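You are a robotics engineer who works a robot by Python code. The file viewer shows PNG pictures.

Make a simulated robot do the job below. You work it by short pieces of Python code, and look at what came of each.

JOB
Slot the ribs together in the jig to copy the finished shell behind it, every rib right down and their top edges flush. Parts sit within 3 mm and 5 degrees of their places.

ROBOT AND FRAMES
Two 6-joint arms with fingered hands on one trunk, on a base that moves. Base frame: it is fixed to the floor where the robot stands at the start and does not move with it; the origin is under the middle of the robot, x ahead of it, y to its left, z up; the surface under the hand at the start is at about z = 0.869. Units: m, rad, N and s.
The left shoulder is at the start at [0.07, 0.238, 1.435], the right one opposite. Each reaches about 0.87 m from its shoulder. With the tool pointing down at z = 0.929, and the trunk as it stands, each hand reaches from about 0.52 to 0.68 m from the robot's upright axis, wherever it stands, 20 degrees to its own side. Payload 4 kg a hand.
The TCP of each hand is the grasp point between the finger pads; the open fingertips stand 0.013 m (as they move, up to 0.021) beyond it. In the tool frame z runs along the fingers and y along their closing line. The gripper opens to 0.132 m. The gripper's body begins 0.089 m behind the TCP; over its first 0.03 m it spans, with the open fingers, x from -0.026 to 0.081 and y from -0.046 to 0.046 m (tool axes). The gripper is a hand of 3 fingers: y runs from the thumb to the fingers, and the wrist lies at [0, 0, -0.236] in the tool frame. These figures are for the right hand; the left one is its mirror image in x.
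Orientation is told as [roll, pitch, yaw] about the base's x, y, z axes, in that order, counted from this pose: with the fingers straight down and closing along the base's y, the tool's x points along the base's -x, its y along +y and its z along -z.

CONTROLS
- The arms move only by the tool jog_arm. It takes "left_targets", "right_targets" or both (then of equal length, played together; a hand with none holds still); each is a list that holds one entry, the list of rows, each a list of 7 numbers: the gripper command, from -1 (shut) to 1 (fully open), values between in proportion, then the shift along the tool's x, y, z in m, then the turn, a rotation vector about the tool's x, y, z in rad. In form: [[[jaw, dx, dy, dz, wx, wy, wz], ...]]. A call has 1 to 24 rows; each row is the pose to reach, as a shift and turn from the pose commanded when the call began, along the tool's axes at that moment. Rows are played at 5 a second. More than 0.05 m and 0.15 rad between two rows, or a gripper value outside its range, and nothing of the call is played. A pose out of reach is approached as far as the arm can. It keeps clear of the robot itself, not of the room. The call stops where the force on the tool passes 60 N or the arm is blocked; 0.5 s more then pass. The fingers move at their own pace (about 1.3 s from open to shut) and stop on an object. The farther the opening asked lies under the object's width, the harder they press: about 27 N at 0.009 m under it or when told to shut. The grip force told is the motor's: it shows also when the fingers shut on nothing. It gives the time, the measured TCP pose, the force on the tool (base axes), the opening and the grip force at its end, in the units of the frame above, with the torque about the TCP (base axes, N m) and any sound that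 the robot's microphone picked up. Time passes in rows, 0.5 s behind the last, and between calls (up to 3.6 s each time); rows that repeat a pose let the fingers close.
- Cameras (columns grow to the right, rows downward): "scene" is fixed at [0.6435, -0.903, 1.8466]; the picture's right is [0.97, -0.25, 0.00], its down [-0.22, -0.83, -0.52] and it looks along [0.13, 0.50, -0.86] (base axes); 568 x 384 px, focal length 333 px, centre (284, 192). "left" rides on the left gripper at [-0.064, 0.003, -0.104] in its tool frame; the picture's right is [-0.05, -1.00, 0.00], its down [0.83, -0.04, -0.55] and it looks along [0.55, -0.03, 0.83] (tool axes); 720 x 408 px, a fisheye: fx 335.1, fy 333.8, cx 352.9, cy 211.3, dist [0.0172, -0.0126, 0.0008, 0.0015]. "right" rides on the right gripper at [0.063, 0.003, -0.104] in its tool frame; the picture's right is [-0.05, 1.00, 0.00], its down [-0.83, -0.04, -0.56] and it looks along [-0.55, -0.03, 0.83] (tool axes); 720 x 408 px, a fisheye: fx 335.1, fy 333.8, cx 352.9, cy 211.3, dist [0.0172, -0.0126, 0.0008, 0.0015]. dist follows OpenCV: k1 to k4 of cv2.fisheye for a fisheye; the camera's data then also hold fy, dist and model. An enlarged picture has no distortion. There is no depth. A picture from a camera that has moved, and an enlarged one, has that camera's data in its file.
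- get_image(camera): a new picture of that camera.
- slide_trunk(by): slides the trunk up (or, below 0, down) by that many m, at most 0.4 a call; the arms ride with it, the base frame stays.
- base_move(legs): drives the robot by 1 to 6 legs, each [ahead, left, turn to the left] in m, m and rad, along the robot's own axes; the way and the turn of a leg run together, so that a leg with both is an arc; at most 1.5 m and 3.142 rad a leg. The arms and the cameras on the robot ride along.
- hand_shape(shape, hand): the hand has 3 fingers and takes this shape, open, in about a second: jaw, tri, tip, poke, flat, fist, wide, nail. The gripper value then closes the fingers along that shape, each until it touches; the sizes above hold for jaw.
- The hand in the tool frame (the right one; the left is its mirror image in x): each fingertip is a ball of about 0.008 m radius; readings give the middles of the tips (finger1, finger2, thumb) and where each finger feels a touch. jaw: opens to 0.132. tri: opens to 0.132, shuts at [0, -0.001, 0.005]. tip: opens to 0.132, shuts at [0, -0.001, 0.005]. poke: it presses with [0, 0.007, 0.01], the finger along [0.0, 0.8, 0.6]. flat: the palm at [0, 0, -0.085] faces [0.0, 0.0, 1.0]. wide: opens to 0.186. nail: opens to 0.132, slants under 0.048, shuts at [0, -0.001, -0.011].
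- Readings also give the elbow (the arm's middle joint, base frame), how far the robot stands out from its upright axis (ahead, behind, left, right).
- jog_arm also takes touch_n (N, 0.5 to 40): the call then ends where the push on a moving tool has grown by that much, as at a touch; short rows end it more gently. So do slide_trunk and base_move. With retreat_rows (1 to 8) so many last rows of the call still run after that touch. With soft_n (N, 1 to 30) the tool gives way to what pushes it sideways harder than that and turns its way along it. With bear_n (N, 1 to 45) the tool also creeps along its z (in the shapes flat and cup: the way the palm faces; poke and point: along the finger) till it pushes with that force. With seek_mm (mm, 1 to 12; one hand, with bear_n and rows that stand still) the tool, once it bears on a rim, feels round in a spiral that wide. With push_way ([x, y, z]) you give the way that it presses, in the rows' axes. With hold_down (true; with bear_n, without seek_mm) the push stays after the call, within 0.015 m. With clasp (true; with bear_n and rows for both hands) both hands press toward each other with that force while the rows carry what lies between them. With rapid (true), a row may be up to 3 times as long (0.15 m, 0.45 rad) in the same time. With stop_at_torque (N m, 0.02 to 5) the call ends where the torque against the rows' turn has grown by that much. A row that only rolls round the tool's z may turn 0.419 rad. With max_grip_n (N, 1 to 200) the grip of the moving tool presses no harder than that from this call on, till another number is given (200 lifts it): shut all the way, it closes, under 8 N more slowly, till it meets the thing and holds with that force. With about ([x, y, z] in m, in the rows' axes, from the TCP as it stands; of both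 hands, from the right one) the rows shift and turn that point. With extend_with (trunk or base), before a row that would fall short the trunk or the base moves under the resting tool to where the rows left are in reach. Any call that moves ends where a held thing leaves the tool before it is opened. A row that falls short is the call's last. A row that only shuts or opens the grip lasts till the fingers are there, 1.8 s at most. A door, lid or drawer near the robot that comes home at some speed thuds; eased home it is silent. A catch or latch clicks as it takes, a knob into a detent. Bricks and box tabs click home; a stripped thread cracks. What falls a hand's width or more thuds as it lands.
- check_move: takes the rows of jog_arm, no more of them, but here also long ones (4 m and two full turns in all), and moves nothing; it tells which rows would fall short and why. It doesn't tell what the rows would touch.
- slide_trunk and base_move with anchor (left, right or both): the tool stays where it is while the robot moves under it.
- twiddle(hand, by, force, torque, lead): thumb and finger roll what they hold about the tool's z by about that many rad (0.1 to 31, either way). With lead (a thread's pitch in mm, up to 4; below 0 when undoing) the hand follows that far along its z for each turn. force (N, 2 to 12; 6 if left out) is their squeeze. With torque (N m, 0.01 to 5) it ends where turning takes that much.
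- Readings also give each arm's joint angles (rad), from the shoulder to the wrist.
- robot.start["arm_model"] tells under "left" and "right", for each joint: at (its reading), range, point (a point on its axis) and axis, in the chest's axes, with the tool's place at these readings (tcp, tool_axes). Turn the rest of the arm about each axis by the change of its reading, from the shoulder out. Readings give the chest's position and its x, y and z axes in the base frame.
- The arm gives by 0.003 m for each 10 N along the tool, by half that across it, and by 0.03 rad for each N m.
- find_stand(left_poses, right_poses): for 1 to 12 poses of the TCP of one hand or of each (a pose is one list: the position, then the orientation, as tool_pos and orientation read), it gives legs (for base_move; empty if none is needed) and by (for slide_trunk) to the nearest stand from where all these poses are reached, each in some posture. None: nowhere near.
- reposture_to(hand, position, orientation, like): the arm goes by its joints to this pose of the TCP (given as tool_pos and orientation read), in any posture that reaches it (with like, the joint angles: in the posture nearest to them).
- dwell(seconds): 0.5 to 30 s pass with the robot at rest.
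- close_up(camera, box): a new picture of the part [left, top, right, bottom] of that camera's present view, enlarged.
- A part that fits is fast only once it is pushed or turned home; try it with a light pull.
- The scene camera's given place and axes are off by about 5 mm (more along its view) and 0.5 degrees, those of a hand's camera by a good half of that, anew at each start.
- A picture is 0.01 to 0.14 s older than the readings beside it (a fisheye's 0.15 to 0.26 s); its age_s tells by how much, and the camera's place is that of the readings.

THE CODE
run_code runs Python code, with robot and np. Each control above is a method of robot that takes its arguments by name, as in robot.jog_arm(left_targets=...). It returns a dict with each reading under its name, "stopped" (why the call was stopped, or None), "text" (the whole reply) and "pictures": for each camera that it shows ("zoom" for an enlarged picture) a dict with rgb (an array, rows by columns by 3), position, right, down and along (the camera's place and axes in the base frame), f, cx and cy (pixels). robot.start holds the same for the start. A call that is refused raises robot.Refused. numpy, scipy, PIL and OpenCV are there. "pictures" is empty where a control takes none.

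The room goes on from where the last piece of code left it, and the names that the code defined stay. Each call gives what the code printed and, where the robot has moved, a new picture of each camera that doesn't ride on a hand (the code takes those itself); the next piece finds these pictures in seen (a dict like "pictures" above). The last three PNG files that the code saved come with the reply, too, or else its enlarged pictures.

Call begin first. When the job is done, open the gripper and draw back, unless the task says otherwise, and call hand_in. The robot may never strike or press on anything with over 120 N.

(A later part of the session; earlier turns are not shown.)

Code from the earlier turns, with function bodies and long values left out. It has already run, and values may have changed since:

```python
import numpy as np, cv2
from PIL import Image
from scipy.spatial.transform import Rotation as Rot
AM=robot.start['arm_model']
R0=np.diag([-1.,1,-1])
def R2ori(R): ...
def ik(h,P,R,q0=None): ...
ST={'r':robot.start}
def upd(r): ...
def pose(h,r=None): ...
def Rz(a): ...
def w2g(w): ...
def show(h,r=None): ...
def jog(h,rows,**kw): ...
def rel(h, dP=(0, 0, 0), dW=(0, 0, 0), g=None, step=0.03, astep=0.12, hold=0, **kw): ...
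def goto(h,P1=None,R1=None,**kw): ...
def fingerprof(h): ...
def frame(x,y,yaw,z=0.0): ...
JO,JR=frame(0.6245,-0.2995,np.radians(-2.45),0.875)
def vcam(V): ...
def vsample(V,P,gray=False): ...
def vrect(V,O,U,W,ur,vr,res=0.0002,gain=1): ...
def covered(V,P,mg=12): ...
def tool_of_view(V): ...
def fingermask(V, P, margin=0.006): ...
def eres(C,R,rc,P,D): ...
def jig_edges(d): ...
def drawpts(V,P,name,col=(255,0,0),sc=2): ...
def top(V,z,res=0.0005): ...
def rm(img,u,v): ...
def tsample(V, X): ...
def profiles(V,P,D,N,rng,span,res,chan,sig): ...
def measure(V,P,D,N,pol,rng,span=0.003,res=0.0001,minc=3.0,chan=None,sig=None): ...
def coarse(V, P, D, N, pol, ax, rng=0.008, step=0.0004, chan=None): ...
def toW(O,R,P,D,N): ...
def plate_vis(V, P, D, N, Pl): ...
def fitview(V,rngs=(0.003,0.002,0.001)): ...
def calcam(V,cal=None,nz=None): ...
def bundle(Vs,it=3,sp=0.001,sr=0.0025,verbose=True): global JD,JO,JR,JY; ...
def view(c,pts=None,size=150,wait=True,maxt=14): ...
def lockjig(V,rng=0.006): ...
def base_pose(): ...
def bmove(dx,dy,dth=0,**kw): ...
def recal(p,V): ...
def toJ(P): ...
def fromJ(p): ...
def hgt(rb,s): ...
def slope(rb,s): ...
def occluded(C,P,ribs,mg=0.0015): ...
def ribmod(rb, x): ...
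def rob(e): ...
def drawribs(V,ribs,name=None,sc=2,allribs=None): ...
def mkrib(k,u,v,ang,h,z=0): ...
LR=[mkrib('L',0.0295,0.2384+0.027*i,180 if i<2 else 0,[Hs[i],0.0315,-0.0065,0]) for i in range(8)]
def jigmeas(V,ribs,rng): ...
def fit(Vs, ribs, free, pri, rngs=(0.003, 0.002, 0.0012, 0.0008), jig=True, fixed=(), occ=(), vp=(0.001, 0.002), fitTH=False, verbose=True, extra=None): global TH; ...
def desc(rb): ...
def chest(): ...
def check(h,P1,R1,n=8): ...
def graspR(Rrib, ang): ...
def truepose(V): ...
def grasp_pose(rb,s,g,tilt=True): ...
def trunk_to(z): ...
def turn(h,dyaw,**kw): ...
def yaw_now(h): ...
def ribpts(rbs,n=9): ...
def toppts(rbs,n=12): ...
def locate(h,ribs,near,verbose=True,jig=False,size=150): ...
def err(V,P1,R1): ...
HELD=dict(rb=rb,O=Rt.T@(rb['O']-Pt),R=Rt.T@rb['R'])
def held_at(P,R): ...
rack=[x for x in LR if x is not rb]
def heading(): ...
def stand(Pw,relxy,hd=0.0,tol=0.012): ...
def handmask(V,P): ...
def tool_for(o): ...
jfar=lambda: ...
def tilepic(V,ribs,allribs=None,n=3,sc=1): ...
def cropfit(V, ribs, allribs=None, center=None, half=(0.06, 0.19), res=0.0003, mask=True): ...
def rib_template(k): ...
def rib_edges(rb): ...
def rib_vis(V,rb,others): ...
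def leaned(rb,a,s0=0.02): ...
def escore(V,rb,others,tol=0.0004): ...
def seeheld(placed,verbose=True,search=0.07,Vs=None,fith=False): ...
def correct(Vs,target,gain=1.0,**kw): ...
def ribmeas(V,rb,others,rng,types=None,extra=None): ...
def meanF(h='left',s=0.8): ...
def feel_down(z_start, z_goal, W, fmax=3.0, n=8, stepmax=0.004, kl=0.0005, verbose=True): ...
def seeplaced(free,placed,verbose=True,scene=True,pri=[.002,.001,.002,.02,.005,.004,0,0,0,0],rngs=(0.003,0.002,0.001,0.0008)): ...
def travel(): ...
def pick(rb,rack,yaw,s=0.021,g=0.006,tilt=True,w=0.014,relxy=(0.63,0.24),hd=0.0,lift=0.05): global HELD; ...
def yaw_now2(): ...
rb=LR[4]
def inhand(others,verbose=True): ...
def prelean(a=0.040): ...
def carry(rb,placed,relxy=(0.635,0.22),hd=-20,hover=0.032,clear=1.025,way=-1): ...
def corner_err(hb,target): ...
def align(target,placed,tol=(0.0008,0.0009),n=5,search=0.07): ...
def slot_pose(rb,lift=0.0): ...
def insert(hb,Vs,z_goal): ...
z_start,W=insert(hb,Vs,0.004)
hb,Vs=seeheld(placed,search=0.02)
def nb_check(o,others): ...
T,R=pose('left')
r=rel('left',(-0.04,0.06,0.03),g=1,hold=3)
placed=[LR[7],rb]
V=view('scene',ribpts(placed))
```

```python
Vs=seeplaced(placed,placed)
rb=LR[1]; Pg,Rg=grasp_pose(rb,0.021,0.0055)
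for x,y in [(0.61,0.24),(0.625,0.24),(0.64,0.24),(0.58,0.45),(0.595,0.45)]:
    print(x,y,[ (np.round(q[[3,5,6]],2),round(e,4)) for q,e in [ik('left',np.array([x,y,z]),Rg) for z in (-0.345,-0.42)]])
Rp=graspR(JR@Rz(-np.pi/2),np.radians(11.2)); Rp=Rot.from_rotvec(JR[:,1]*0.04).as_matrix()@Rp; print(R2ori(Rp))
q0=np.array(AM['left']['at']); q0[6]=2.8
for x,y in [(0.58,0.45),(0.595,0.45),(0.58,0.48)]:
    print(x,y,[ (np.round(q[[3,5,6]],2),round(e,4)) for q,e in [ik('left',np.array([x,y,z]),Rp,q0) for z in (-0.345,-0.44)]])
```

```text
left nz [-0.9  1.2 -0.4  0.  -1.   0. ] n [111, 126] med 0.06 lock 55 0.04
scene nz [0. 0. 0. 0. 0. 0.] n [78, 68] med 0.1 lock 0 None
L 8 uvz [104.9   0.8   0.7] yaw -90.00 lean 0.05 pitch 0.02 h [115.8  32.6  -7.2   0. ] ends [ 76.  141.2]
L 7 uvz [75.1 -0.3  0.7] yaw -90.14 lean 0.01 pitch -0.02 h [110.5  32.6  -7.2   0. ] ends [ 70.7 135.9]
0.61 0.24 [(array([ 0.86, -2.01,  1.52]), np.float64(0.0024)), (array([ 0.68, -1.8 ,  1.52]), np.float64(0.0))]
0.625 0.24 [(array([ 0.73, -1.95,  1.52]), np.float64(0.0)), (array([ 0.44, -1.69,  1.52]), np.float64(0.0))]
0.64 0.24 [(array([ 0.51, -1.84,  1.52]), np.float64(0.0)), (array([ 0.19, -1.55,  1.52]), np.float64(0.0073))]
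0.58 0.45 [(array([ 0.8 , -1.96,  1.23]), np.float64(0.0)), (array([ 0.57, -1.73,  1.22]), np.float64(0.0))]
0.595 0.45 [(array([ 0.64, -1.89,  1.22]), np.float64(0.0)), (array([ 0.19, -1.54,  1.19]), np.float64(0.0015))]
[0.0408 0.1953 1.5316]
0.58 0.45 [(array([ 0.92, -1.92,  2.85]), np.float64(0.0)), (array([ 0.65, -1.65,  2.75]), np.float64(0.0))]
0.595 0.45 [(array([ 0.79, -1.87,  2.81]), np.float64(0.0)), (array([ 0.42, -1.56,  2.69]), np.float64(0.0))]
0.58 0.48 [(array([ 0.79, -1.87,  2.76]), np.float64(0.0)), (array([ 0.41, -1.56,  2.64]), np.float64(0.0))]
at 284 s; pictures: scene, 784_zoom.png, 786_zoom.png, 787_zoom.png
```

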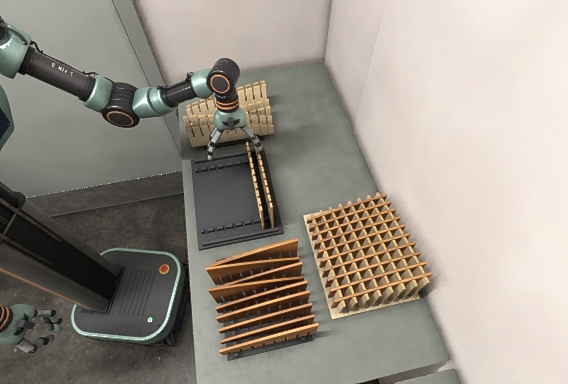

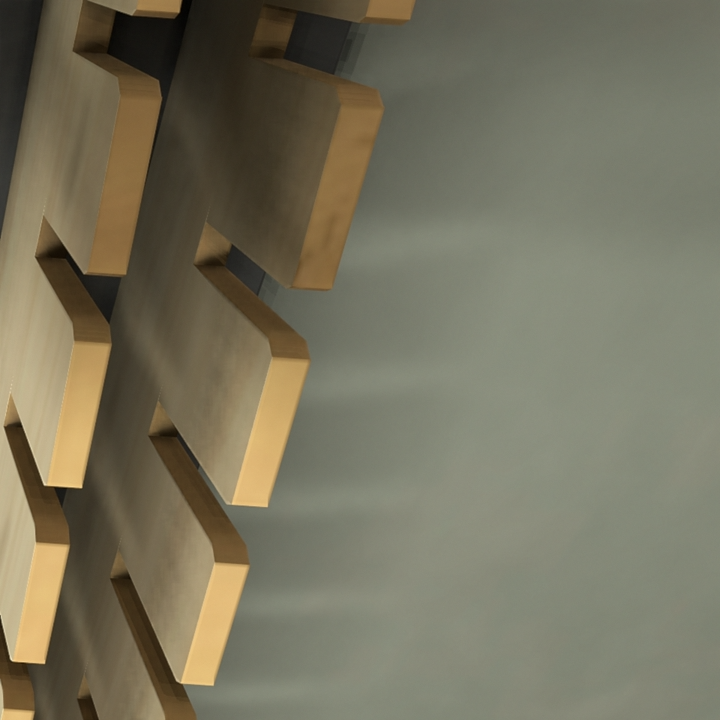

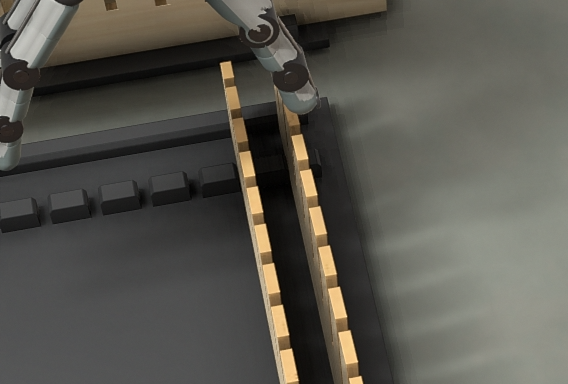

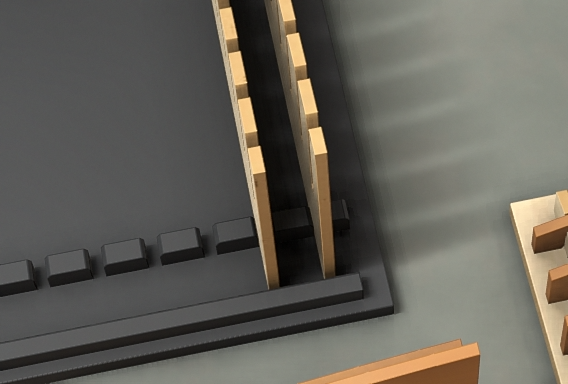

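```python
VB=0.00025
def slot_pose(rb,lift=0.0):
    o=dict(rb); n=rb['n']
    if rb['k']=='L': o['O']=fromJ([(n-4.5)*0.03,VB,lift+0.0007]); o['R']=JR@Rz(-np.pi/2)
    else: o['O']=fromJ([0,VB-(n-5.5)*0.03,lift+0.0007]); o['R']=JR.copy()
    return o
def locate(h,ribs,near,verbose=True,jig=False,size=150):
    V=view(h,toppts(near),size=size,maxt=7)
    fit([V],ribs,[],np.zeros((0,10)),fixed=near,jig=jig,vp=(0.0015,0.003),verbose=verbose,rngs=(0.004,0.0025,0.0015,0.0008)); return V
def pick(rb,rack,yaw,s=0.021,g=0.0055,tilt=True,w=0.014,relxy=(0.63,0.24),hd=0.0,lift=0.05,dz=0.40,side=0.0):
    global HELD
    Pg,Rg=grasp_pose(rb,s,g,tilt); Pg=Pg+Rg[:,1]*side
    travel(); c,Rc=chest(); h0=heading()
    P,R=pose('left'); y0=R2ori(R)[2]
    r=goto('left',c+Rz(h0)@[0.635,0.24,-0.375],Rz(y0)@R0,g=w2g(0.022))
    r=turn('left',np.radians(yaw)-hd-(yaw_now2()-h0)); assert not r['stopped'],r['stopped']
    stand(Pg,relxy,hd)
    r=goto('left',[Pg[0],Pg[1],1.10],Rg); assert not r['stopped'],r['stopped']
    r=upd(robot.slide_trunk(by=float(max(Pg[2]+0.04,Pg[2]+dz-0.375)-1.10))); assert not r['stopped'],r['stopped']
    r=goto('left',Pg+[0,0,0.02],Rg,g=w2g(w),hold=2,step=0.01); assert not r['stopped'],r['stopped']
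    near=sorted(rack,key=lambda o:np.linalg.norm(o['O']-rb['O']))[:5]
    for it in range(3):
        V=locate('left',rack,near,verbose=(it==0)); e=err(V,Pg+[0,0,0.02],Rg); print('hover err',np.round(e[0]*1000,1),np.round(e[1]*1000,1))
        if np.abs(e[0]).max()<0.0016 and np.abs(e[1]).max()<0.008: break
        if it<2: rel('left',e[0]*0.75,e[1]*0.75,hold=1)
    r=rel('left',e[0]*0.7+[0,0,-0.019],step=0.004,touch_n=2.5,hold=1); assert not r['stopped'],r['stopped']
    for it in range(4):
        V=locate('left',rack,near,verbose=(it==0)); e=err(V,Pg,Rg); print('grasp err',np.round(e[0]*1000,1),np.round(e[1]*1000,1),ST['r'].get('left_touch'))
        if np.abs(e[0][:2]).max()<0.0014 and abs(e[0][2])<0.001: break
        if it<3: rel('left',e[0]*0.6,hold=1)
    Pt,Rt=truepose(V); HELD=dict(rb=rb,O=Rt.T@(rb['O']-Pt),R=Rt.T@rb['R'],g=g+(Pg-Pt)[2])
    r=jog('left',[[-1,0,0,0,0,0,0]]*4); print('grip',r['left_width'],r['left_finger_force'],r.get('left_touch'),r['left_mean force'])
    r=rel('left',(0,0,0.02),step=0.004,touch_n=6); assert not r['stopped'],r['stopped']
    r=upd(robot.slide_trunk(by=lift-0.02))
    print('lifted',r['left_width'],r['left_finger_force'],r.get('left_touch'),meanF())
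    rack[:]=[o for o in rack if o is not rb]
    return inhand(rack)
hb,V=pick(rb,rack,-2.7,relxy=(0.625,0.24)); drawribs(V,[hb],'a.png',sc=1);
```

```text
base [0.0238, -0.2653, -0.003] chest [0.0242, -0.2616, 1.4911] stop None
left nz [ 2.   0.3  1.2 -1.4 -0.9 -1. ] n [] med None lock 279 0.06
hover err [-2.3 -0.1  2.3] [3.5 4.  8.5]
hover err [-1.3 -1.   0.6] [ 0.2 -7.5 -2.1]
left nz [ 0.2  1.2  0.5  0.2 -0.1  0.9] n [] med None lock 211 0.07
grasp err [ 0.9  0.2 -1.1] [-0.6 -7.6 -3. ] None
grasp err [ 1.2 -0.7 -1. ] [-0.4 -9.3 -2.4] None
grip 0.0018 26.6 [[-0.0129, 0.0023, 0.0042], [0.0123, 0.0032, 0.005], [0.0005, -0.0027, 0.0039]] [0.38, 0.13, 0.37]
lifted 0.0019 27.0 [[-0.0126, 0.0031, 0.0048], [0.0123, 0.0034, 0.0047], [-0.0005, -0.0029, 0.0042]] [ 0.05  0.18 -1.17]
left nz [-0.  0.  0.  0.  0.  0.] n [40] med 0.02 lock 0 None
in hand: s 24.2 depth 4.0 side -0.8 moved [-1.4  0.2 -0.8  0.   8.1  0. ] sd [0.8 0.1 0.7 0.  4.8 1. ]
at 310 s; pictures: scene, a.png
```

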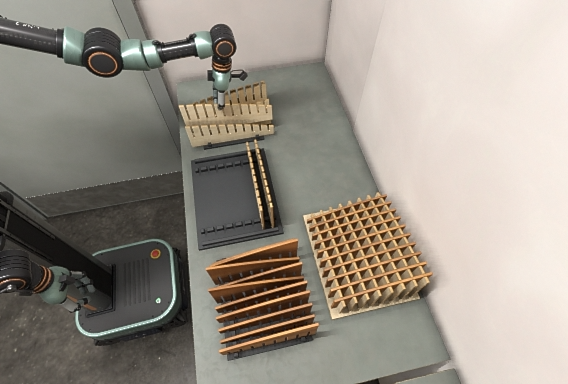

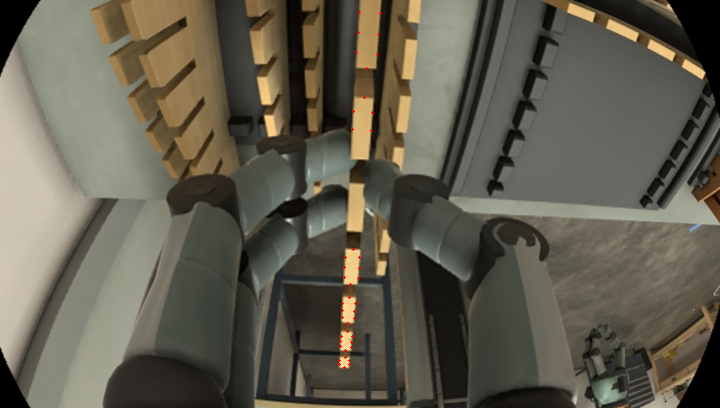

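```python
def carry_rev(rb,placed):
    trunk_to(2.0); hb=held_at(*pose('left'))
    if hb['O'][2]<1.027: r=rel('left',(0,0,1.027-hb['O'][2]),step=0.02); assert not r['stopped'],r['stopped']
    c,_=chest(); P,R=pose('left'); P1=np.array([c[0]+0.582,c[1]+0.455,P[2]])
    t=check('left',P1,R); assert 'every row is in reach' in t,t
    assert P1[1]<0.22
    r=goto('left',P1,R,step=0.02); assert not r['stopped'],r['stopped']
    carry(rb,placed,relxy=(0.582,0.455),hd=0)
prelean(); carry_rev(rb,placed)
hb,Vs=seeheld(placed); correct(Vs,slot_pose(rb,0.019))
hb,Vs=align(slot_pose(rb,0.019),placed,search=0.024)
Image.fromarray(cropfit(Vs[1],[hb]+placed,half=(0.09,0.17),res=0.0003)).save('b.png')
```

```text
base [0.0856, -0.764, 0.001] chest [0.089, -0.7639, 1.4899] stop None
joints [0.822, 0.473, 0.0, 0.773, 0.499, -1.763, 2.789]
left nz [ 0.9  2.4  0.7 -0.   0.   0.8] n [43] med 0.03 lock 103 0.04
scene nz [0. 0. 0. 0. 0. 0.] n [43] med 0.1 lock 0 None
lean search -0.002 score 5.35 median 1.71
uvz [45.4  2.3 34.7] yaw -90.04 lean -0.35 pitch -0.13 h [104.3  32.6  -7.2   0. ] ends [ 64.5 129.7]
change in hand [ 0.8 -1.3  2.2] [-3.1 -0.3 -1.1] sd [0.27 0.16 0.35 2.23 3.13 0.94 0.  ]
left nz [-0.8  1.  -0.8 -0.  -1.5 -0.7] n [42] med 0.01 lock 91 0.05
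scene nz [0. 0. 0. 0. 0. 0.] n [43] med 0.11 lock 0 None
lean search -0.004 score 5.17 median 3.56
uvz [44.8  0.1 19.2] yaw -90.00 lean 0.03 pitch -0.00 h [104.3  32.6  -7.2   0. ] ends [ 64.5 129.7]
change in hand [-2.7  1.1  0.2] [-1.5  2.6  2.6] sd [0.29 0.16 0.37 2.25 3.25 0.96 0.  ]
 foot errors (s,t,z) low end [ 0.1 -0.2 -0.5] tall end [ 0.1 -0.2 -0.6] top t [-0.2 -0.3]
at 332 s; pictures: scene, b.png
```

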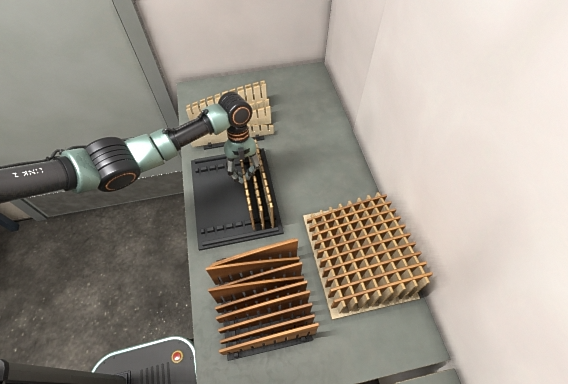

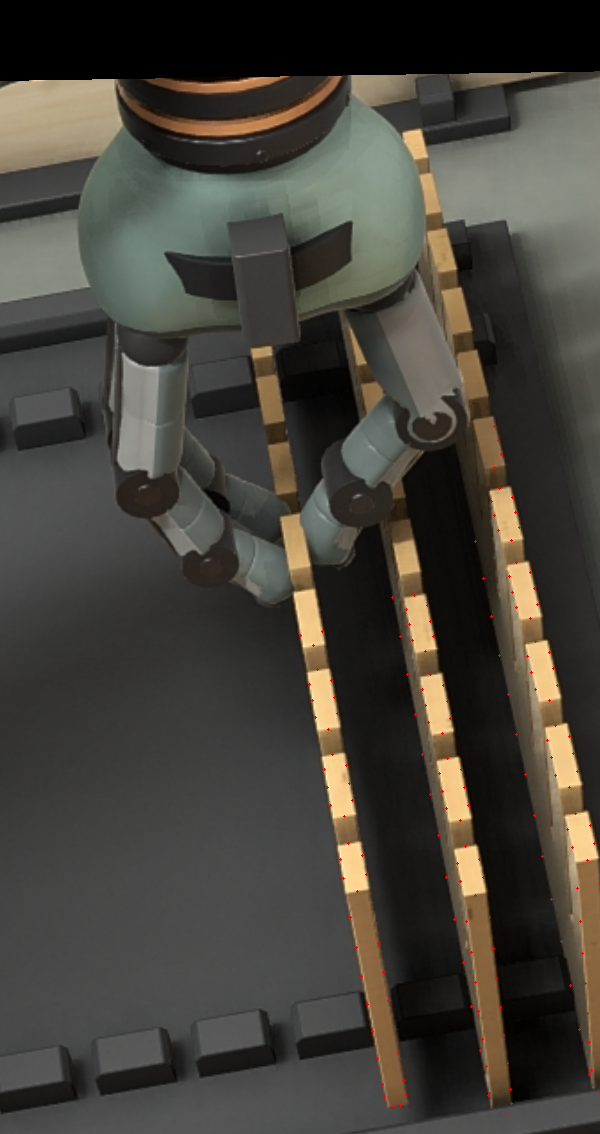

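```python
def release_light(rb,placed,shift=0.0025):
    P,R=pose('left')
    if shift: rel('left',R[:,1]*shift,hold=1)
    r=jog('left',[[w2g(0.009),0,0,0,0,0,0]]*3); print('opened',r['left_width'],r.get('left_touch'),[l for l in r['text'].split('\n') if 'sound' in l or 'heard' in l])
    V=view('scene',ribpts([slot_pose(rb)]),wait=False)
    a=cropfit(V,[slot_pose(rb)]+placed,center=P,half=(0.06,0.05),res=0.0002)
    r=rel('left',(0,0,0.02),step=0.003,touch_n=3); assert not r['stopped'],r['stopped']
    r=rel('left',(0,0,0.02),step=0.01)
    r=upd(robot.slide_trunk(by=0.03)); r=rel('left',(-0.03,0.06,0.01),g=1,hold=3)
    rb.update(slot_pose(rb)); placed.append(rb)
    Vs=seeplaced(placed[-2:],placed)
    Image.fromarray(a).save('a.png'); Image.fromarray(cropfit(Vs[1],placed[::-1],half=(0.09,0.17),res=0.0003)).save('b.png')
    return Vs
z_start,W=insert(hb,Vs,0.003)
if pose('left')[0][2]-z_start<0.0055: Vs=release_light(rb,placed)
```

```text
z 4.1 F [ 0.1 -0.1 -0.2]
 z 2.8 F [-0.  -0.1 -0.4]
('goal', np.float64(0.0027502091840738707), array([-0.03, -0.09, -0.37]))
opened 0.0058 None []
left nz [ 0.4  2.2 -1.  -1.6 -0.2 -0.3] n [113, 111] med 0.07 lock 125 0.06
scene nz [0. 0. 0. 0. 0. 0.] n [75, 54] med 0.1 lock 0 None
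L 7 uvz [75.1 -0.3  0.7] yaw -90.13 lean 0.01 pitch 0.04 h [110.5  32.6  -7.2   0. ] ends [ 70.7 135.9]
L 6 uvz [45.   0.   0.8] yaw -90.00 lean 0.00 pitch -0.02 h [104.3  32.6  -7.2   0. ] ends [ 64.5 129.7]
at 346 s; pictures: scene, a.png, b.png
```

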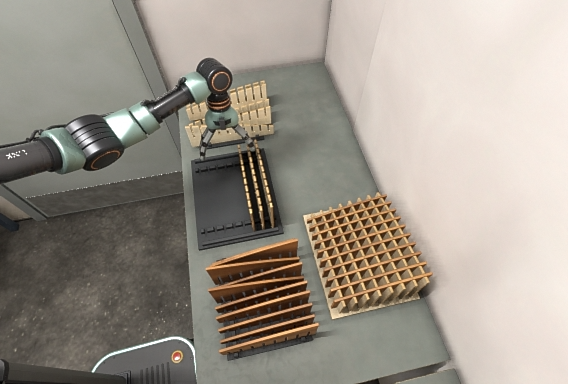

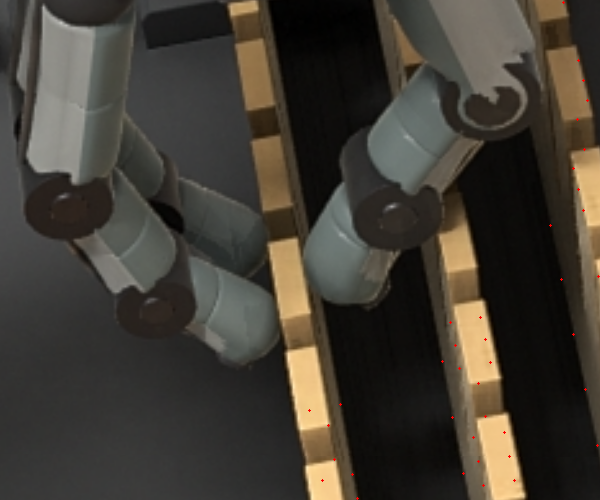

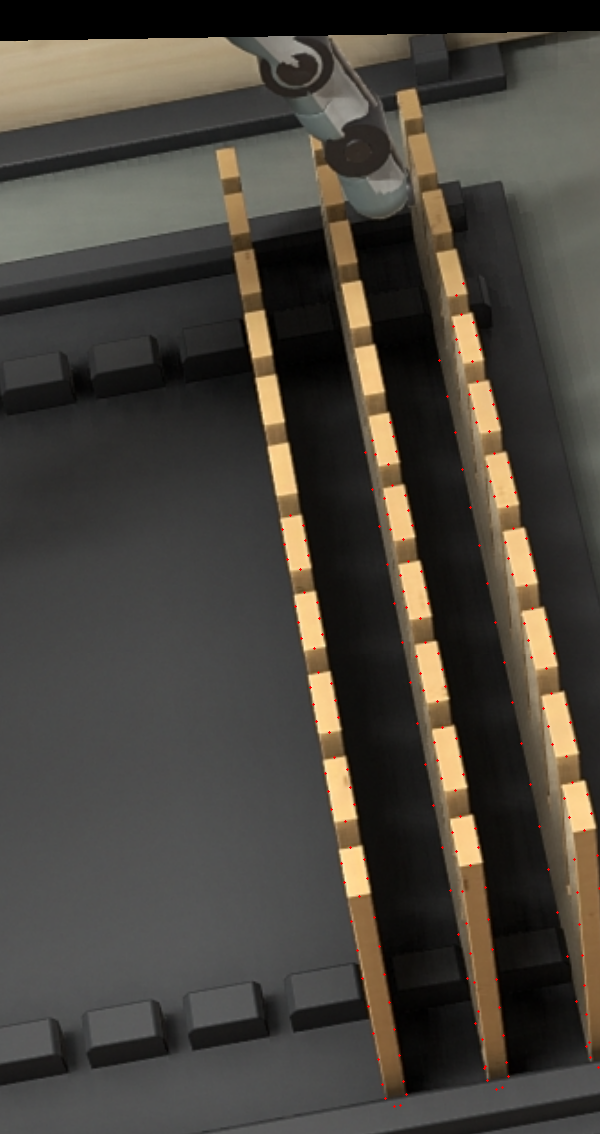

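```python
def unwind():
    travel(); q=ST['r']['left_joint angles'][6]
    if abs(q)>2.3:
        P,R=pose('left'); r=goto('left',P,Rz(R2ori(R)[2]-np.sign(q)*0.8)@R0,g=w2g(0.022)); assert not r['stopped'],r['stopped']
def release_light(rb,placed,shift=0.002):
    P,R=pose('left')
    if shift: rel('left',R[:,1]*shift,hold=1)
    r=jog('left',[[w2g(0.010),0,0,0,0,0,0]]*3); print('opened',r['left_width'],r.get('left_touch'),r['left_finger_force'])
    if r['left_finger_force']>1 or r['left_width']<0.0055:
        r=jog('left',[[w2g(0.0135),0,0,0,0,0,0]]*3); print('opened',r['left_width'],r.get('left_touch'),r['left_finger_force'])
    V=view('scene',ribpts([slot_pose(rb)]),wait=False)
    a=cropfit(V,[slot_pose(rb)]+placed,center=P,half=(0.06,0.05),res=0.0002)
    r=rel('left',(0,0,0.02),step=0.003,touch_n=3); assert not r['stopped'],r['stopped']
    r=rel('left',(0,0,0.02),step=0.01)
    trunk_to(2.0); r=rel('left',(-0.02,0.05,0.0),g=1,hold=4)
    rb.update(slot_pose(rb)); placed.append(rb)
    Vs=seeplaced(placed[-2:],placed)
    Image.fromarray(a).save('a.png'); Image.fromarray(cropfit(Vs[1],placed[::-1],half=(0.09,0.17),res=0.0003)).save('b.png')
    return Vs
unwind(); rb=LR[5]
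hb,V=pick(rb,rack,-182.7,w=0.013,side=0.001); drawribs(V,[hb]+rack,'a.png',sc=1);
```

```text
base [0.0652, -0.1581, -0.004] chest [0.0672, -0.1591, 1.4921] stop None
left nz [ 0.5  0.6 -0.  -2.4 -0.8  0.5] n [] med None lock 234 0.12
hover err [-1.8  0.   1.2] [-1.6 -0.2 -0.8]
hover err [-0.2 -2.1 -0.6] [-4.8 -0.2  0.5]
hover err [-0.4  1.9  2.6] [ 1.3  2.7 -1.2]
left nz [ 0.3 -0.1  0.7 -1.4 -0.2  0.6] n [] med None lock 229 0.11
grasp err [-0.7  1.7 -2.3] [ 1.3 -0.  -2.1] None
grasp err [-1.  -1.2 -1.1] [-1.   3.4  2.1] None
grasp err [-0.6  0.2  1.4] [ 2.4 -0.7  2.4] None
grasp err [-0.6  0.1  1.6] [ 2.4 -1.1  2.1] None
grip 0.0027 26.8 [[-0.0113, 0.0032, 0.0048], [0.012, 0.0035, 0.0048], [-0.0008, -0.0033, 0.0029]] [-0.18, -0.22, 0.11]
lifted 0.0029 26.6 [[-0.0128, 0.003, 0.0045], [0.0117, 0.0027, 0.0047], [0.0004, -0.0032, 0.0024]] [-0.25 -0.11 -1.01]
left nz [ 0.  0. -0.  0. -0. -0.] n [43] med 0.05 lock 0 None
in hand: s 22.7 depth 7.1 side 0.8 moved [-0.1 -1.9  0.1  0.   0.4  2.8] sd [0.7 0.1 0.7 0.  4.7 0.9]
at 382 s; pictures: scene, a.png
```

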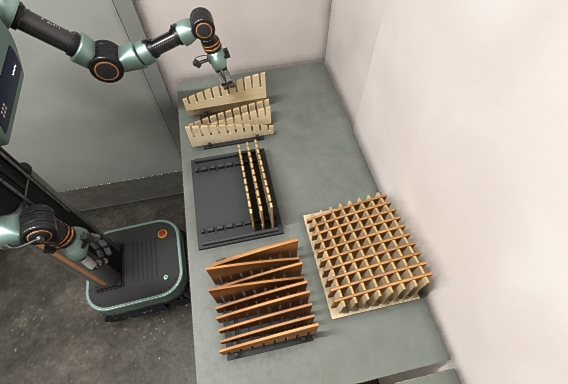

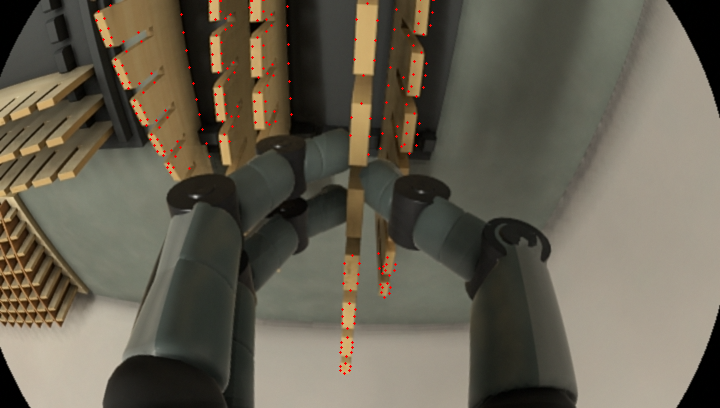

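```python
prelean(); carry(rb,placed)
hb,Vs=seeheld(placed); correct(Vs,slot_pose(rb,0.019))
hb,Vs=align(slot_pose(rb,0.019),placed,search=0.024)
Image.fromarray(cropfit(Vs[1],[hb]+placed,half=(0.09,0.17),res=0.0003)).save('b.png')
```

```text
base [-0.0296, -0.3027, -0.349] chest [-0.0327, -0.3056, 1.4912] stop None
joints [0.775, 0.052, 0.0, 0.997, 0.243, -1.758, -2.841]
left nz [ 0.8  0.8 -0.5 -1.1 -1.2 -0.1] n [44] med 0.05 lock 130 0.04
scene nz [0. 0. 0. 0. 0. 0.] n [56] med 0.09 lock 0 None
lean search 0.030 score 4.89 median 2.18
uvz [17.  -0.8 32.4] yaw -89.65 lean 1.61 pitch 0.43 h [97.2 32.6 -7.2  0. ] ends [ 57.4 122.6]
change in hand [ 1.9  2.7 -0.4] [ 28.6 -10.    6.7] sd [0.26 0.12 0.35 1.6  3.18 0.92 0.  ]
left nz [-0.3  1.1  0.1 -1.1 -0.7  0.3] n [44] med 0.04 lock 112 0.04
scene nz [0. 0. 0. 0. 0. 0.] n [56] med 0.09 lock 0 None
lean search 0.000 score 5.11 median 3.47
uvz [15.9  0.5 20. ] yaw -90.15 lean 0.08 pitch 0.14 h [97.2 32.6 -7.2  0. ] ends [ 57.4 122.6]
change in hand [ 0.1  1.2 -0.2] [1.4 2.7 0.8] sd [0.29 0.12 0.38 1.63 3.38 0.94 0.  ]
 foot errors (s,t,z) low end [-0.2  1.3 -0. ] tall end [-0.2  0.5  0.7] top t [1.2 0.3]
 foot errors (s,t,z) low end [-0.   1.4 -0.4] tall end [-0.   0.6  0.2] top t [1.4 0.5]
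 foot errors (s,t,z) low end [-0.1  2.1 -0.2] tall end [-0.1 -0.2 -0.2] top t [2.2 0. ]
 foot errors (s,t,z) low end [ 0.1 -0.4  0.3] tall end [0.1 0.1 0. ] top t [-0.3  0.4]
at 402 s; pictures: scene, b.png
```

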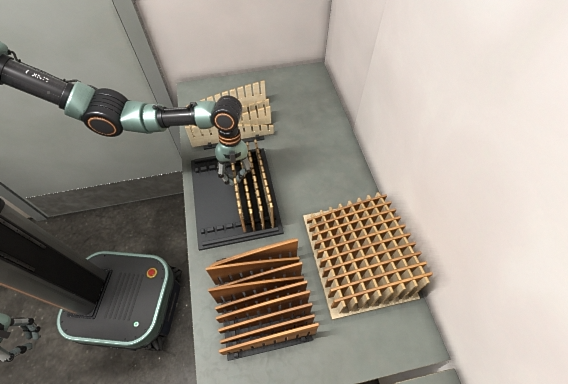

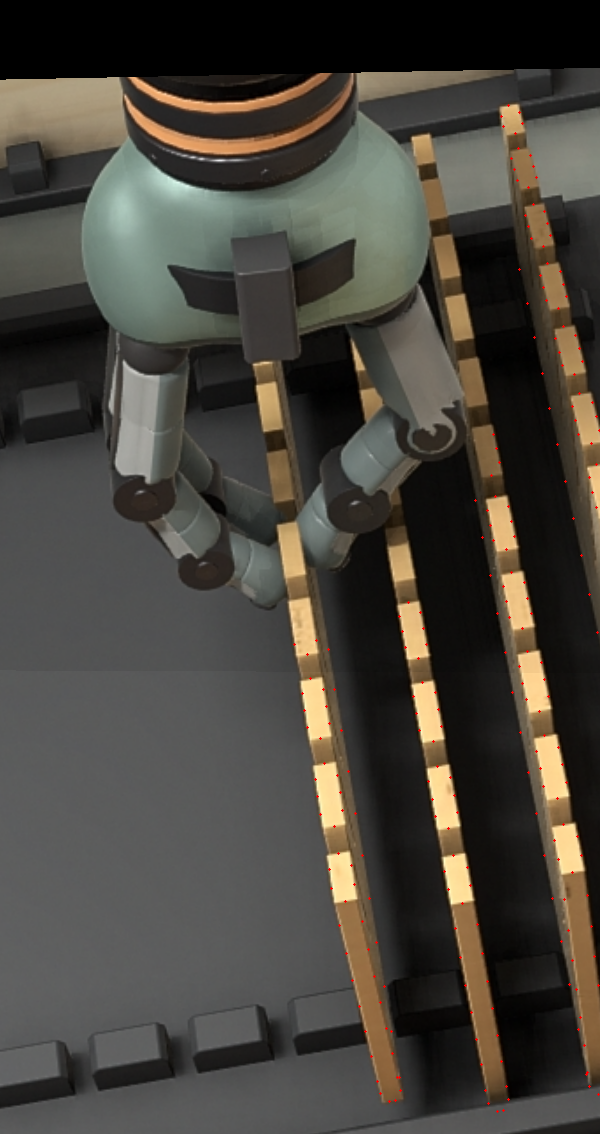

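```python
z_start,W=insert(hb,Vs,0.0055)
if pose('left')[0][2]-z_start<0.0065: Vs=release_light(rb,placed,0.0025)
```

```text
z 6.0 F [-0.2 -0.1  0.2]
('goal', np.float64(0.005969546005723525), array([-0.21, -0.08,  0.2 ]))
opened 0.0097 None 0.0
left nz [ 0.9  1.9  0.3 -0.2 -0.8  1.2] n [117, 81] med 0.04 lock 229 0.05
scene nz [0. 0. 0. 0. 0. 0.] n [64, 78] med 0.1 lock 0 None
L 6 uvz [45.1 -0.   0.7] yaw -90.01 lean 0.04 pitch 0.02 h [104.3  32.6  -7.2   0. ] ends [ 64.5 129.7]
L 5 uvz [15.2 -0.4  0.9] yaw -90.02 lean 0.07 pitch -0.03 h [97.2 32.6 -7.2  0. ] ends [ 57.4 122.6]
at 415 s; pictures: scene, a.png, b.png
```

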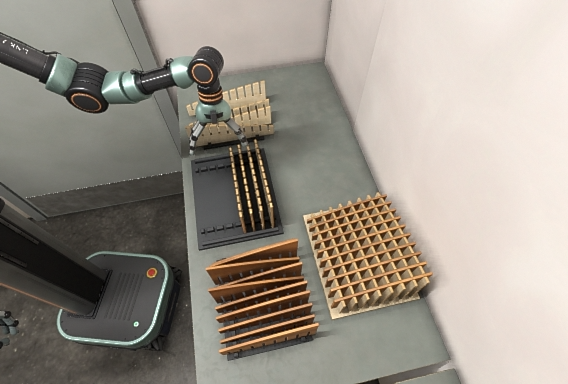

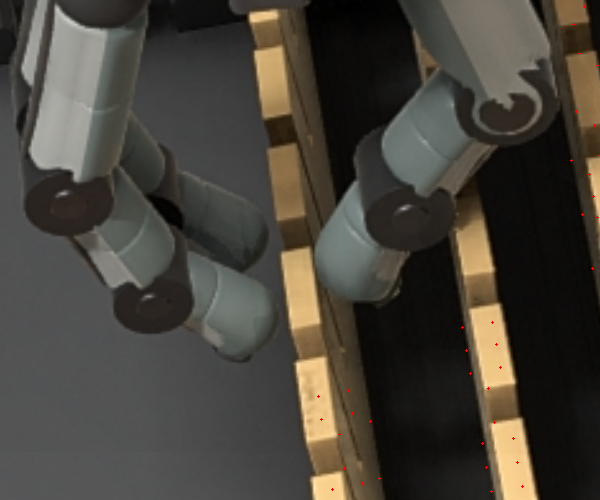

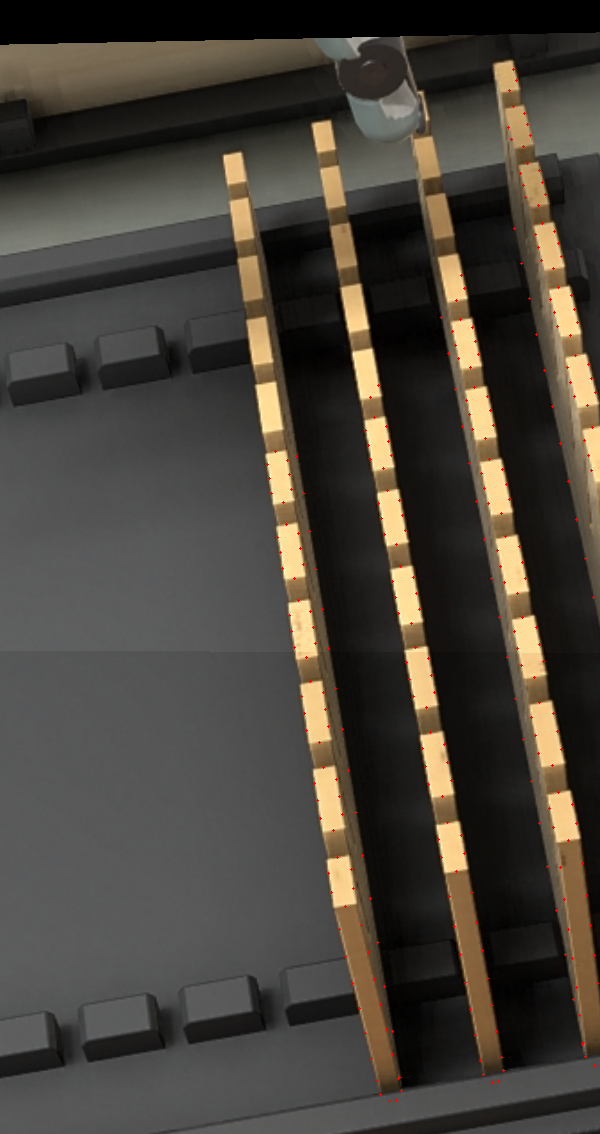

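```python
unwind(); rb=LR[6]
hb,V=pick(rb,rack,-182.7,g=0.005,s=0.0205)
assert HELD['g']>0.003
prelean(); carry(rb,placed)
hb,Vs=seeheld(placed); correct(Vs,slot_pose(rb,0.019))
hb,Vs=align(slot_pose(rb,0.019),placed,search=0.024)
Image.fromarray(cropfit(Vs[1],[hb]+placed,half=(0.09,0.17),res=0.0003)).save('b.png')
```

```text
base [0.0668, -0.1294, -0.002] chest [0.068, -0.1309, 1.4891] stop None
left nz [ 0.9 -0.   0.7 -1.5  0.6 -0.1] n [] med None lock 256 0.12
hover err [-3.3 -0.3 -1. ] [-1.3  1.  -1.1]
hover err [ 1.4 -1.5  1.5] [-0.9  1.6 -1.8]
left nz [ 0.9  0.8  1.1  0.7  0.4 -1.2] n [] med None lock 155 0.11
grasp err [-1.2 -0.3 -1. ] [-3.6  1.2  0.1] None
grip 0.0021 26.9 [[-0.0116, 0.0031, 0.0048], [0.0119, 0.0029, 0.0046], [0.0002, -0.0031, 0.003]] [-0.15, -0.06, -0.03]
lifted 0.0021 27.2 [[-0.01, 0.0029, 0.0057], [0.012, 0.0024, 0.004], [0.0008, -0.0033, 0.0039]] [-0.04  0.24 -1.06]
left nz [ 0.  0. -0. -0. -0.  0.] n [42] med 0.06 lock 0 None
in hand: s 23.0 depth 4.4 side 1.2 moved [-0.4 -0.7  0.1  0.   0.4 -3. ] sd [0.7 0.1 0.7 0.  4.8 1. ]
base [-0.0636, -0.3013, -0.344] chest [-0.0646, -0.307, 1.4912] stop None
joints [0.775, 0.063, 0.0, 0.993, 0.25, -1.745, -2.84]
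left nz [ 0.5  0.2 -0.8 -2.5 -2.  -0.4] n [42] med 0.03 lock 167 0.06
scene nz [0. 0. 0. 0. 0. 0.] n [54] med 0.16 lock 0 None
lean search 0.010 score 4.04 median 2.50
uvz [-13.6  -0.7  32.9] yaw -90.59 lean 0.89 pitch -0.11 h [89.5 32.6 -7.2  0. ] ends [ 49.7 114.9]
change in hand [1.5 2.2 1.6] [ 12.4   4.9 -10.4] sd [0.27 0.12 0.36 1.99 3.27 0.91 0.  ]
left nz [-0.6  1.1  0.  -0.1 -0.8  0.4] n [43] med 0.02 lock 142 0.05
scene nz [0. 0. 0. 0. 0. 0.] n [56] med 0.08 lock 0 None
lean search 0.004 score 4.28 median 3.20
uvz [-15.2  -0.6  19.4] yaw -90.31 lean -0.09 pitch -0.17 h [89.5 32.6 -7.2  0. ] ends [ 49.7 114.9]
change in hand [ 0.4  0.9 -0.3] [ 3.9  0.8 -0.8] sd [0.28 0.11 0.38 1.69 3.4  0.89 0.  ]
 foot errors (s,t,z) low end [0.9 0.6 0.1] tall end [ 0.9 -1.1 -0.8] top t [ 0.7 -0.9]
 foot errors (s,t,z) low end [0.3 0.9 0.3] tall end [ 0.3 -0.7 -0.2] top t [ 1.  -0.5]
at 453 s; pictures: scene, b.png
```

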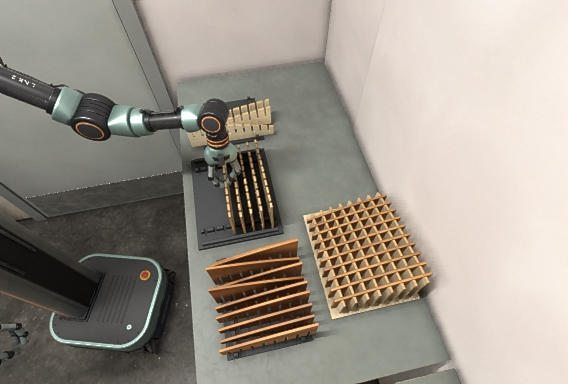

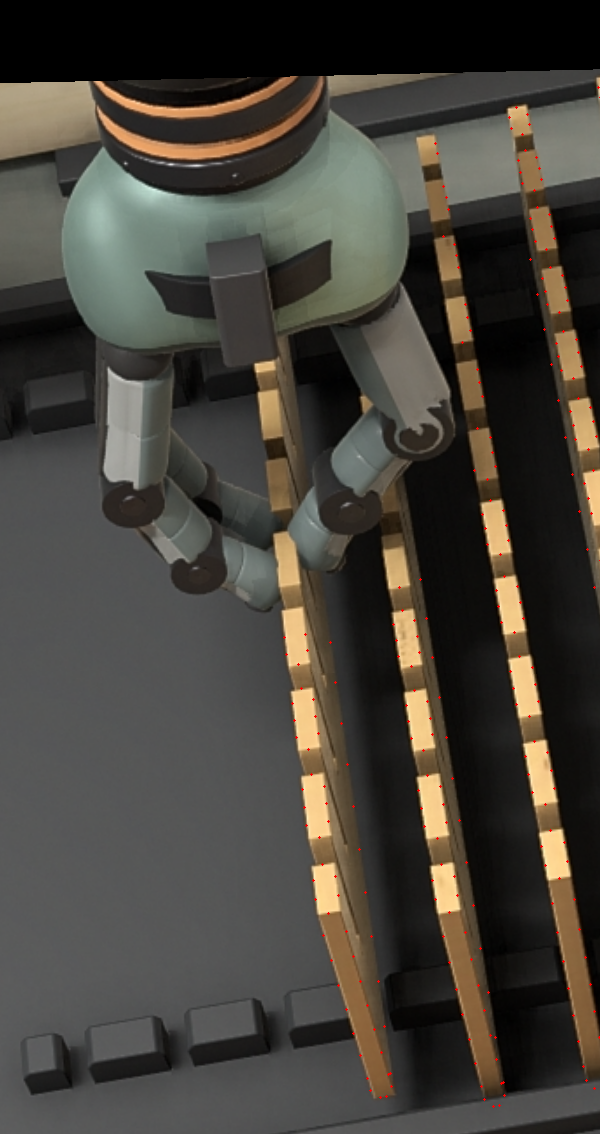

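```python
z_start,W=insert(hb,Vs,0.0048)
if pose('left')[0][2]-z_start<0.0062: Vs=release_light(rb,placed,0.002)
```

```text
z 8.4 F [-0.  -1.8  1. ]
 z 6.0 F [-0.2 -1.7  1.5]
 z 5.7 F [-0.2 -1.8  1.4]
 z 4.3 F [-0.2  0.2 -0.1]
('goal', np.float64(0.004337908971941307), array([-0.15,  0.16, -0.07]))
opened 0.0091 None 0.1
left nz [-1.1  1.   0.1 -1.6 -2.6 -0.5] n [117, 78] med 0.05 lock 242 0.05
scene nz [0. 0. 0. 0. 0. 0.] n [85, 78] med 0.08 lock 0 None
L 5 uvz [15.2 -0.4  0.9] yaw -90.02 lean 0.07 pitch 0.04 h [97.2 32.6 -7.2  0. ] ends [ 57.4 122.6]
L 4 uvz [-15.1  -0.7   0.8] yaw -90.03 lean 0.05 pitch 0.05 h [89.5 32.6 -7.2  0. ] ends [ 49.7 114.9]
at 474 s; pictures: scene, a.png, b.png
```

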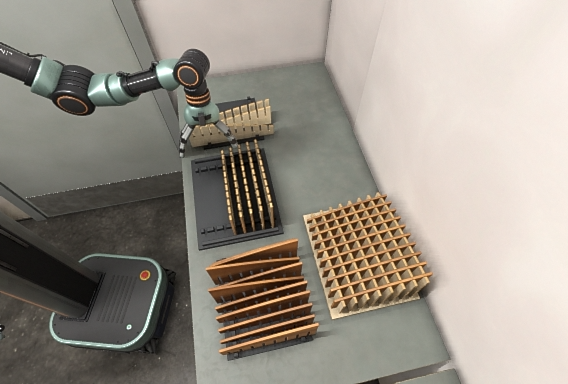

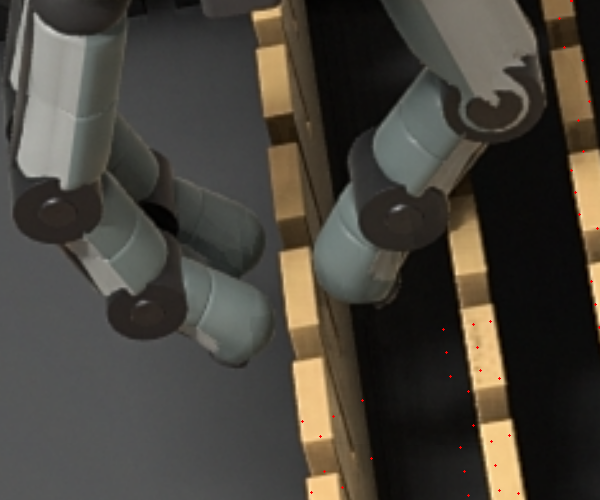

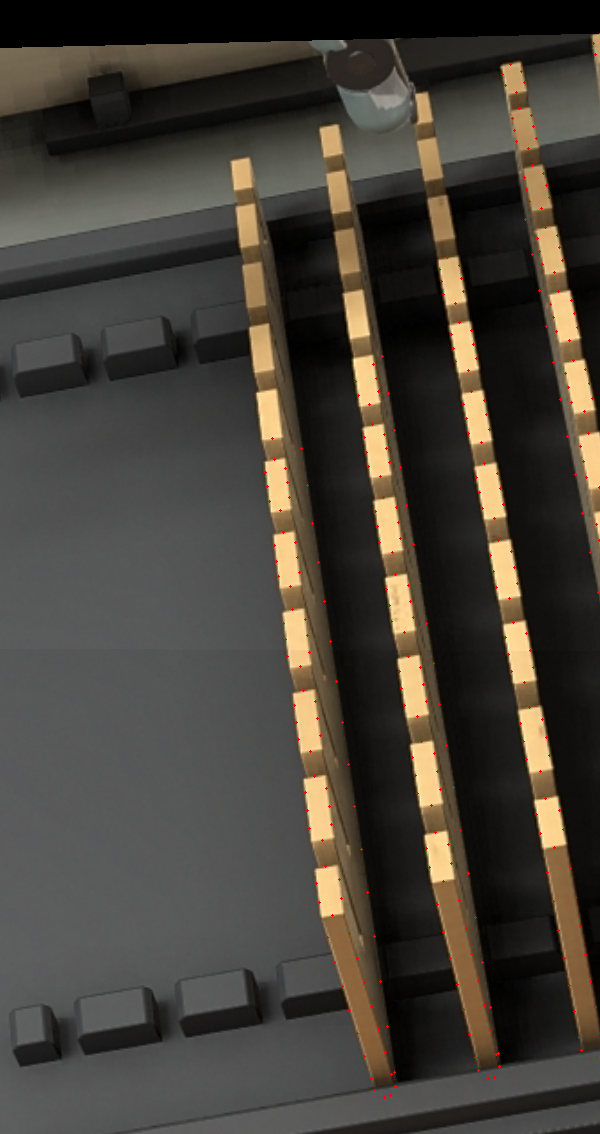

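```python
unwind(); rb=LR[0]
hb,V=pick(rb,rack,-2.7,g=0.0052,s=0.020,relxy=(0.625,0.24))
assert HELD['g']>0.003
prelean(0.048); carry_rev(rb,placed)
hb,Vs=seeheld(placed); correct(Vs,slot_pose(rb,0.019))
hb,Vs=align(slot_pose(rb,0.019),placed,search=0.024)
Image.fromarray(cropfit(Vs[1],[hb]+placed,half=(0.09,0.17),res=0.0003)).save('b.png')
```

```text
base [0.0201, -0.2909, -0.002] chest [0.0256, -0.2885, 1.4886] stop None
left nz [ 0.3  1.4  0.4  1.3 -1.9  1.2] n [] med None lock 113 0.07
hover err [ 0.9 -0.5 -1.2] [-1.1  5.7 -4.4]
left nz [ 0.4  1.1  0.3  0.9 -0.9 -0.4] n [] med None lock 108 0.07
grasp err [-2.4 -0.4 -0.2] [-0.7  4.7 -2.8] None
grasp err [ 0.4 -0.6  0.1] [-0.3  2.9 -2.9] None
grip 0.0021 27.2 [[-0.012, 0.0024, 0.0054], [0.0125, 0.0033, 0.0055], [0.0, -0.0023, 0.0045]] [0.24, 0.05, 0.16]
lifted 0.0021 27.1 [[-0.0119, 0.0033, 0.0047], [0.0113, 0.0038, 0.005], [-0.0003, -0.0027, 0.0032]] [ 0.07 -0.16 -1.05]
left nz [ 0. -0. -0.  0.  0. -0.] n [42] med 0.03 lock 0 None
in hand: s 20.0 depth 5.9 side -0.5 moved [ 1.  -0.   1.   0.  12.   4.2] sd [0.9 0.1 0.8 0.  5.  0.9]
base [-0.0022, -0.7652, 0.005] chest [0.0004, -0.7627, 1.493] stop None
joints [0.836, 0.48, 0.0, 0.752, 0.485, -1.761, 2.768]
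left nz [ 0.6  1.9 -0.4 -2.7 -1.  -1.1] n [40] med 0.03 lock 190 0.06
scene nz [0. 0. 0. 0. 0. 0.] n [55] med 0.07 lock 0 None
lean search -0.018 score 4.48 median 2.71
uvz [-47.3   2.1  33.7] yaw -90.03 lean -0.99 pitch -0.38 h [80.9 32.6 -7.2  0. ] ends [ 41.1 106.3]
change in hand [-1.6 -3.1  0.1] [-17.7   5.9  -3.6] sd [0.29 0.12 0.4  1.92 3.56 0.97 0.  ]
left nz [ 0.1  1.8  0.9 -2.1 -1.5  0.2] n [43] med 0.03 lock 148 0.05
scene nz [0. 0. 0. 0. 0. 0.] n [54] med 0.09 lock 0 None
lean search -0.004 score 4.31 median 3.25
uvz [-43.9   1.1  19.5] yaw -90.04 lean -0.22 pitch -0.18 h [80.9 32.6 -7.2  0. ] ends [ 41.1 106.3]
change in hand [-0.1  0.7 -0.3] [-2.6  0.6 -2. ] sd [0.3  0.12 0.42 2.08 3.64 0.91 0.  ]
 foot errors (s,t,z) low end [-0.8  1.2  0.2] tall end [-0.8  0.9 -0.7] top t [1.3 1.3]
 foot errors (s,t,z) low end [-1.  -0.   0.7] tall end [-1.  -0.1 -0.5] top t [0.1 0.2]
 foot errors (s,t,z) low end [ 0.2  0.3 -0.1] tall end [ 0.2  0.2 -0.8] top t [ 0.2 -0.1]
at 523 s; pictures: scene, b.png
```

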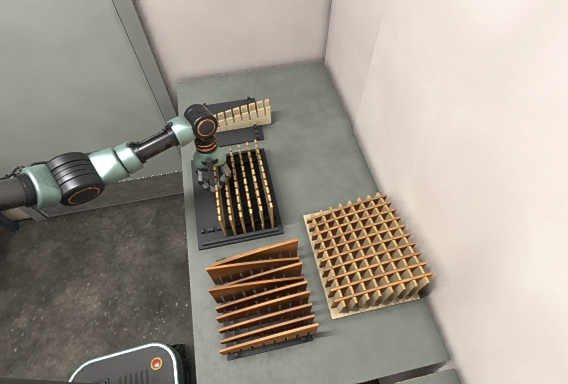

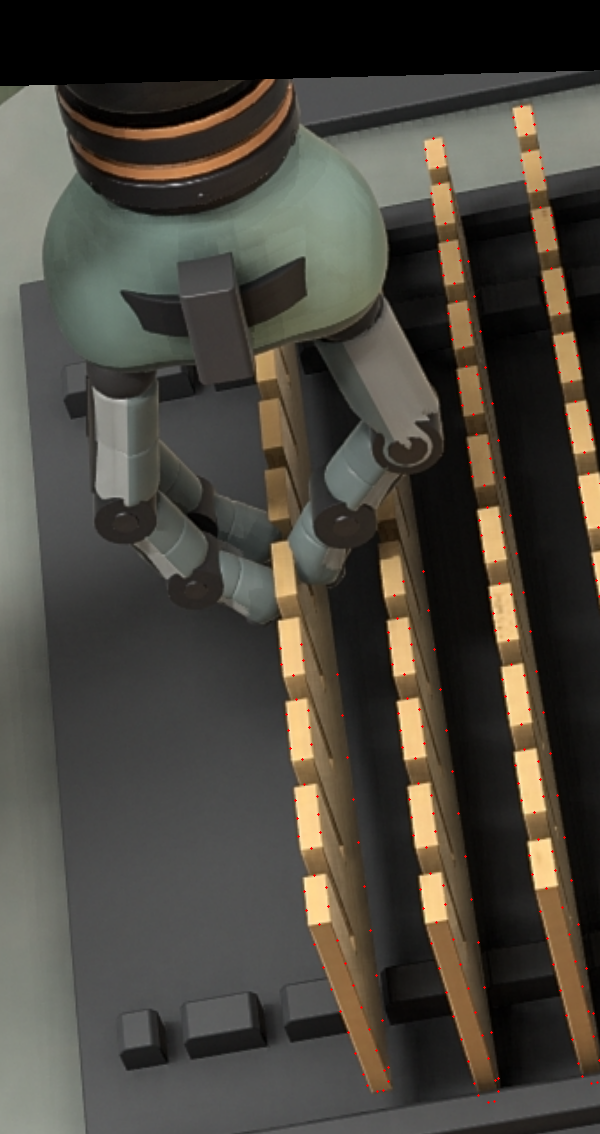

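```python
z_start,W=insert(hb,Vs,0.006)
if pose('left')[0][2]-z_start<0.007: Vs=release_light(rb,placed,0.002)
```

```text
z 7.0 F [0.1 1.8 0.9]
 z 5.6 F [-0.3  0.3 -0.2]
('goal', np.float64(0.005569409928378621), array([-0.34,  0.27, -0.24]))
opened 0.0081 None 0.1
left nz [-0.1  1.6 -0.8 -2.3 -1.6 -0.1] n [116, 80] med 0.07 lock 303 0.06
scene nz [0. 0. 0. 0. 0. 0.] n [88, 83] med 0.07 lock 0 None
L 4 uvz [-15.   -0.6   0.8] yaw -90.05 lean 0.08 pitch 0.04 h [89.5 32.6 -7.2  0. ] ends [ 49.7 114.9]
L 3 uvz [-44.7  -0.5   0.8] yaw -90.02 lean 0.10 pitch -0.04 h [80.9 32.6 -7.2  0. ] ends [ 41.1 106.3]
at 538 s; pictures: scene, a.png, b.png
```

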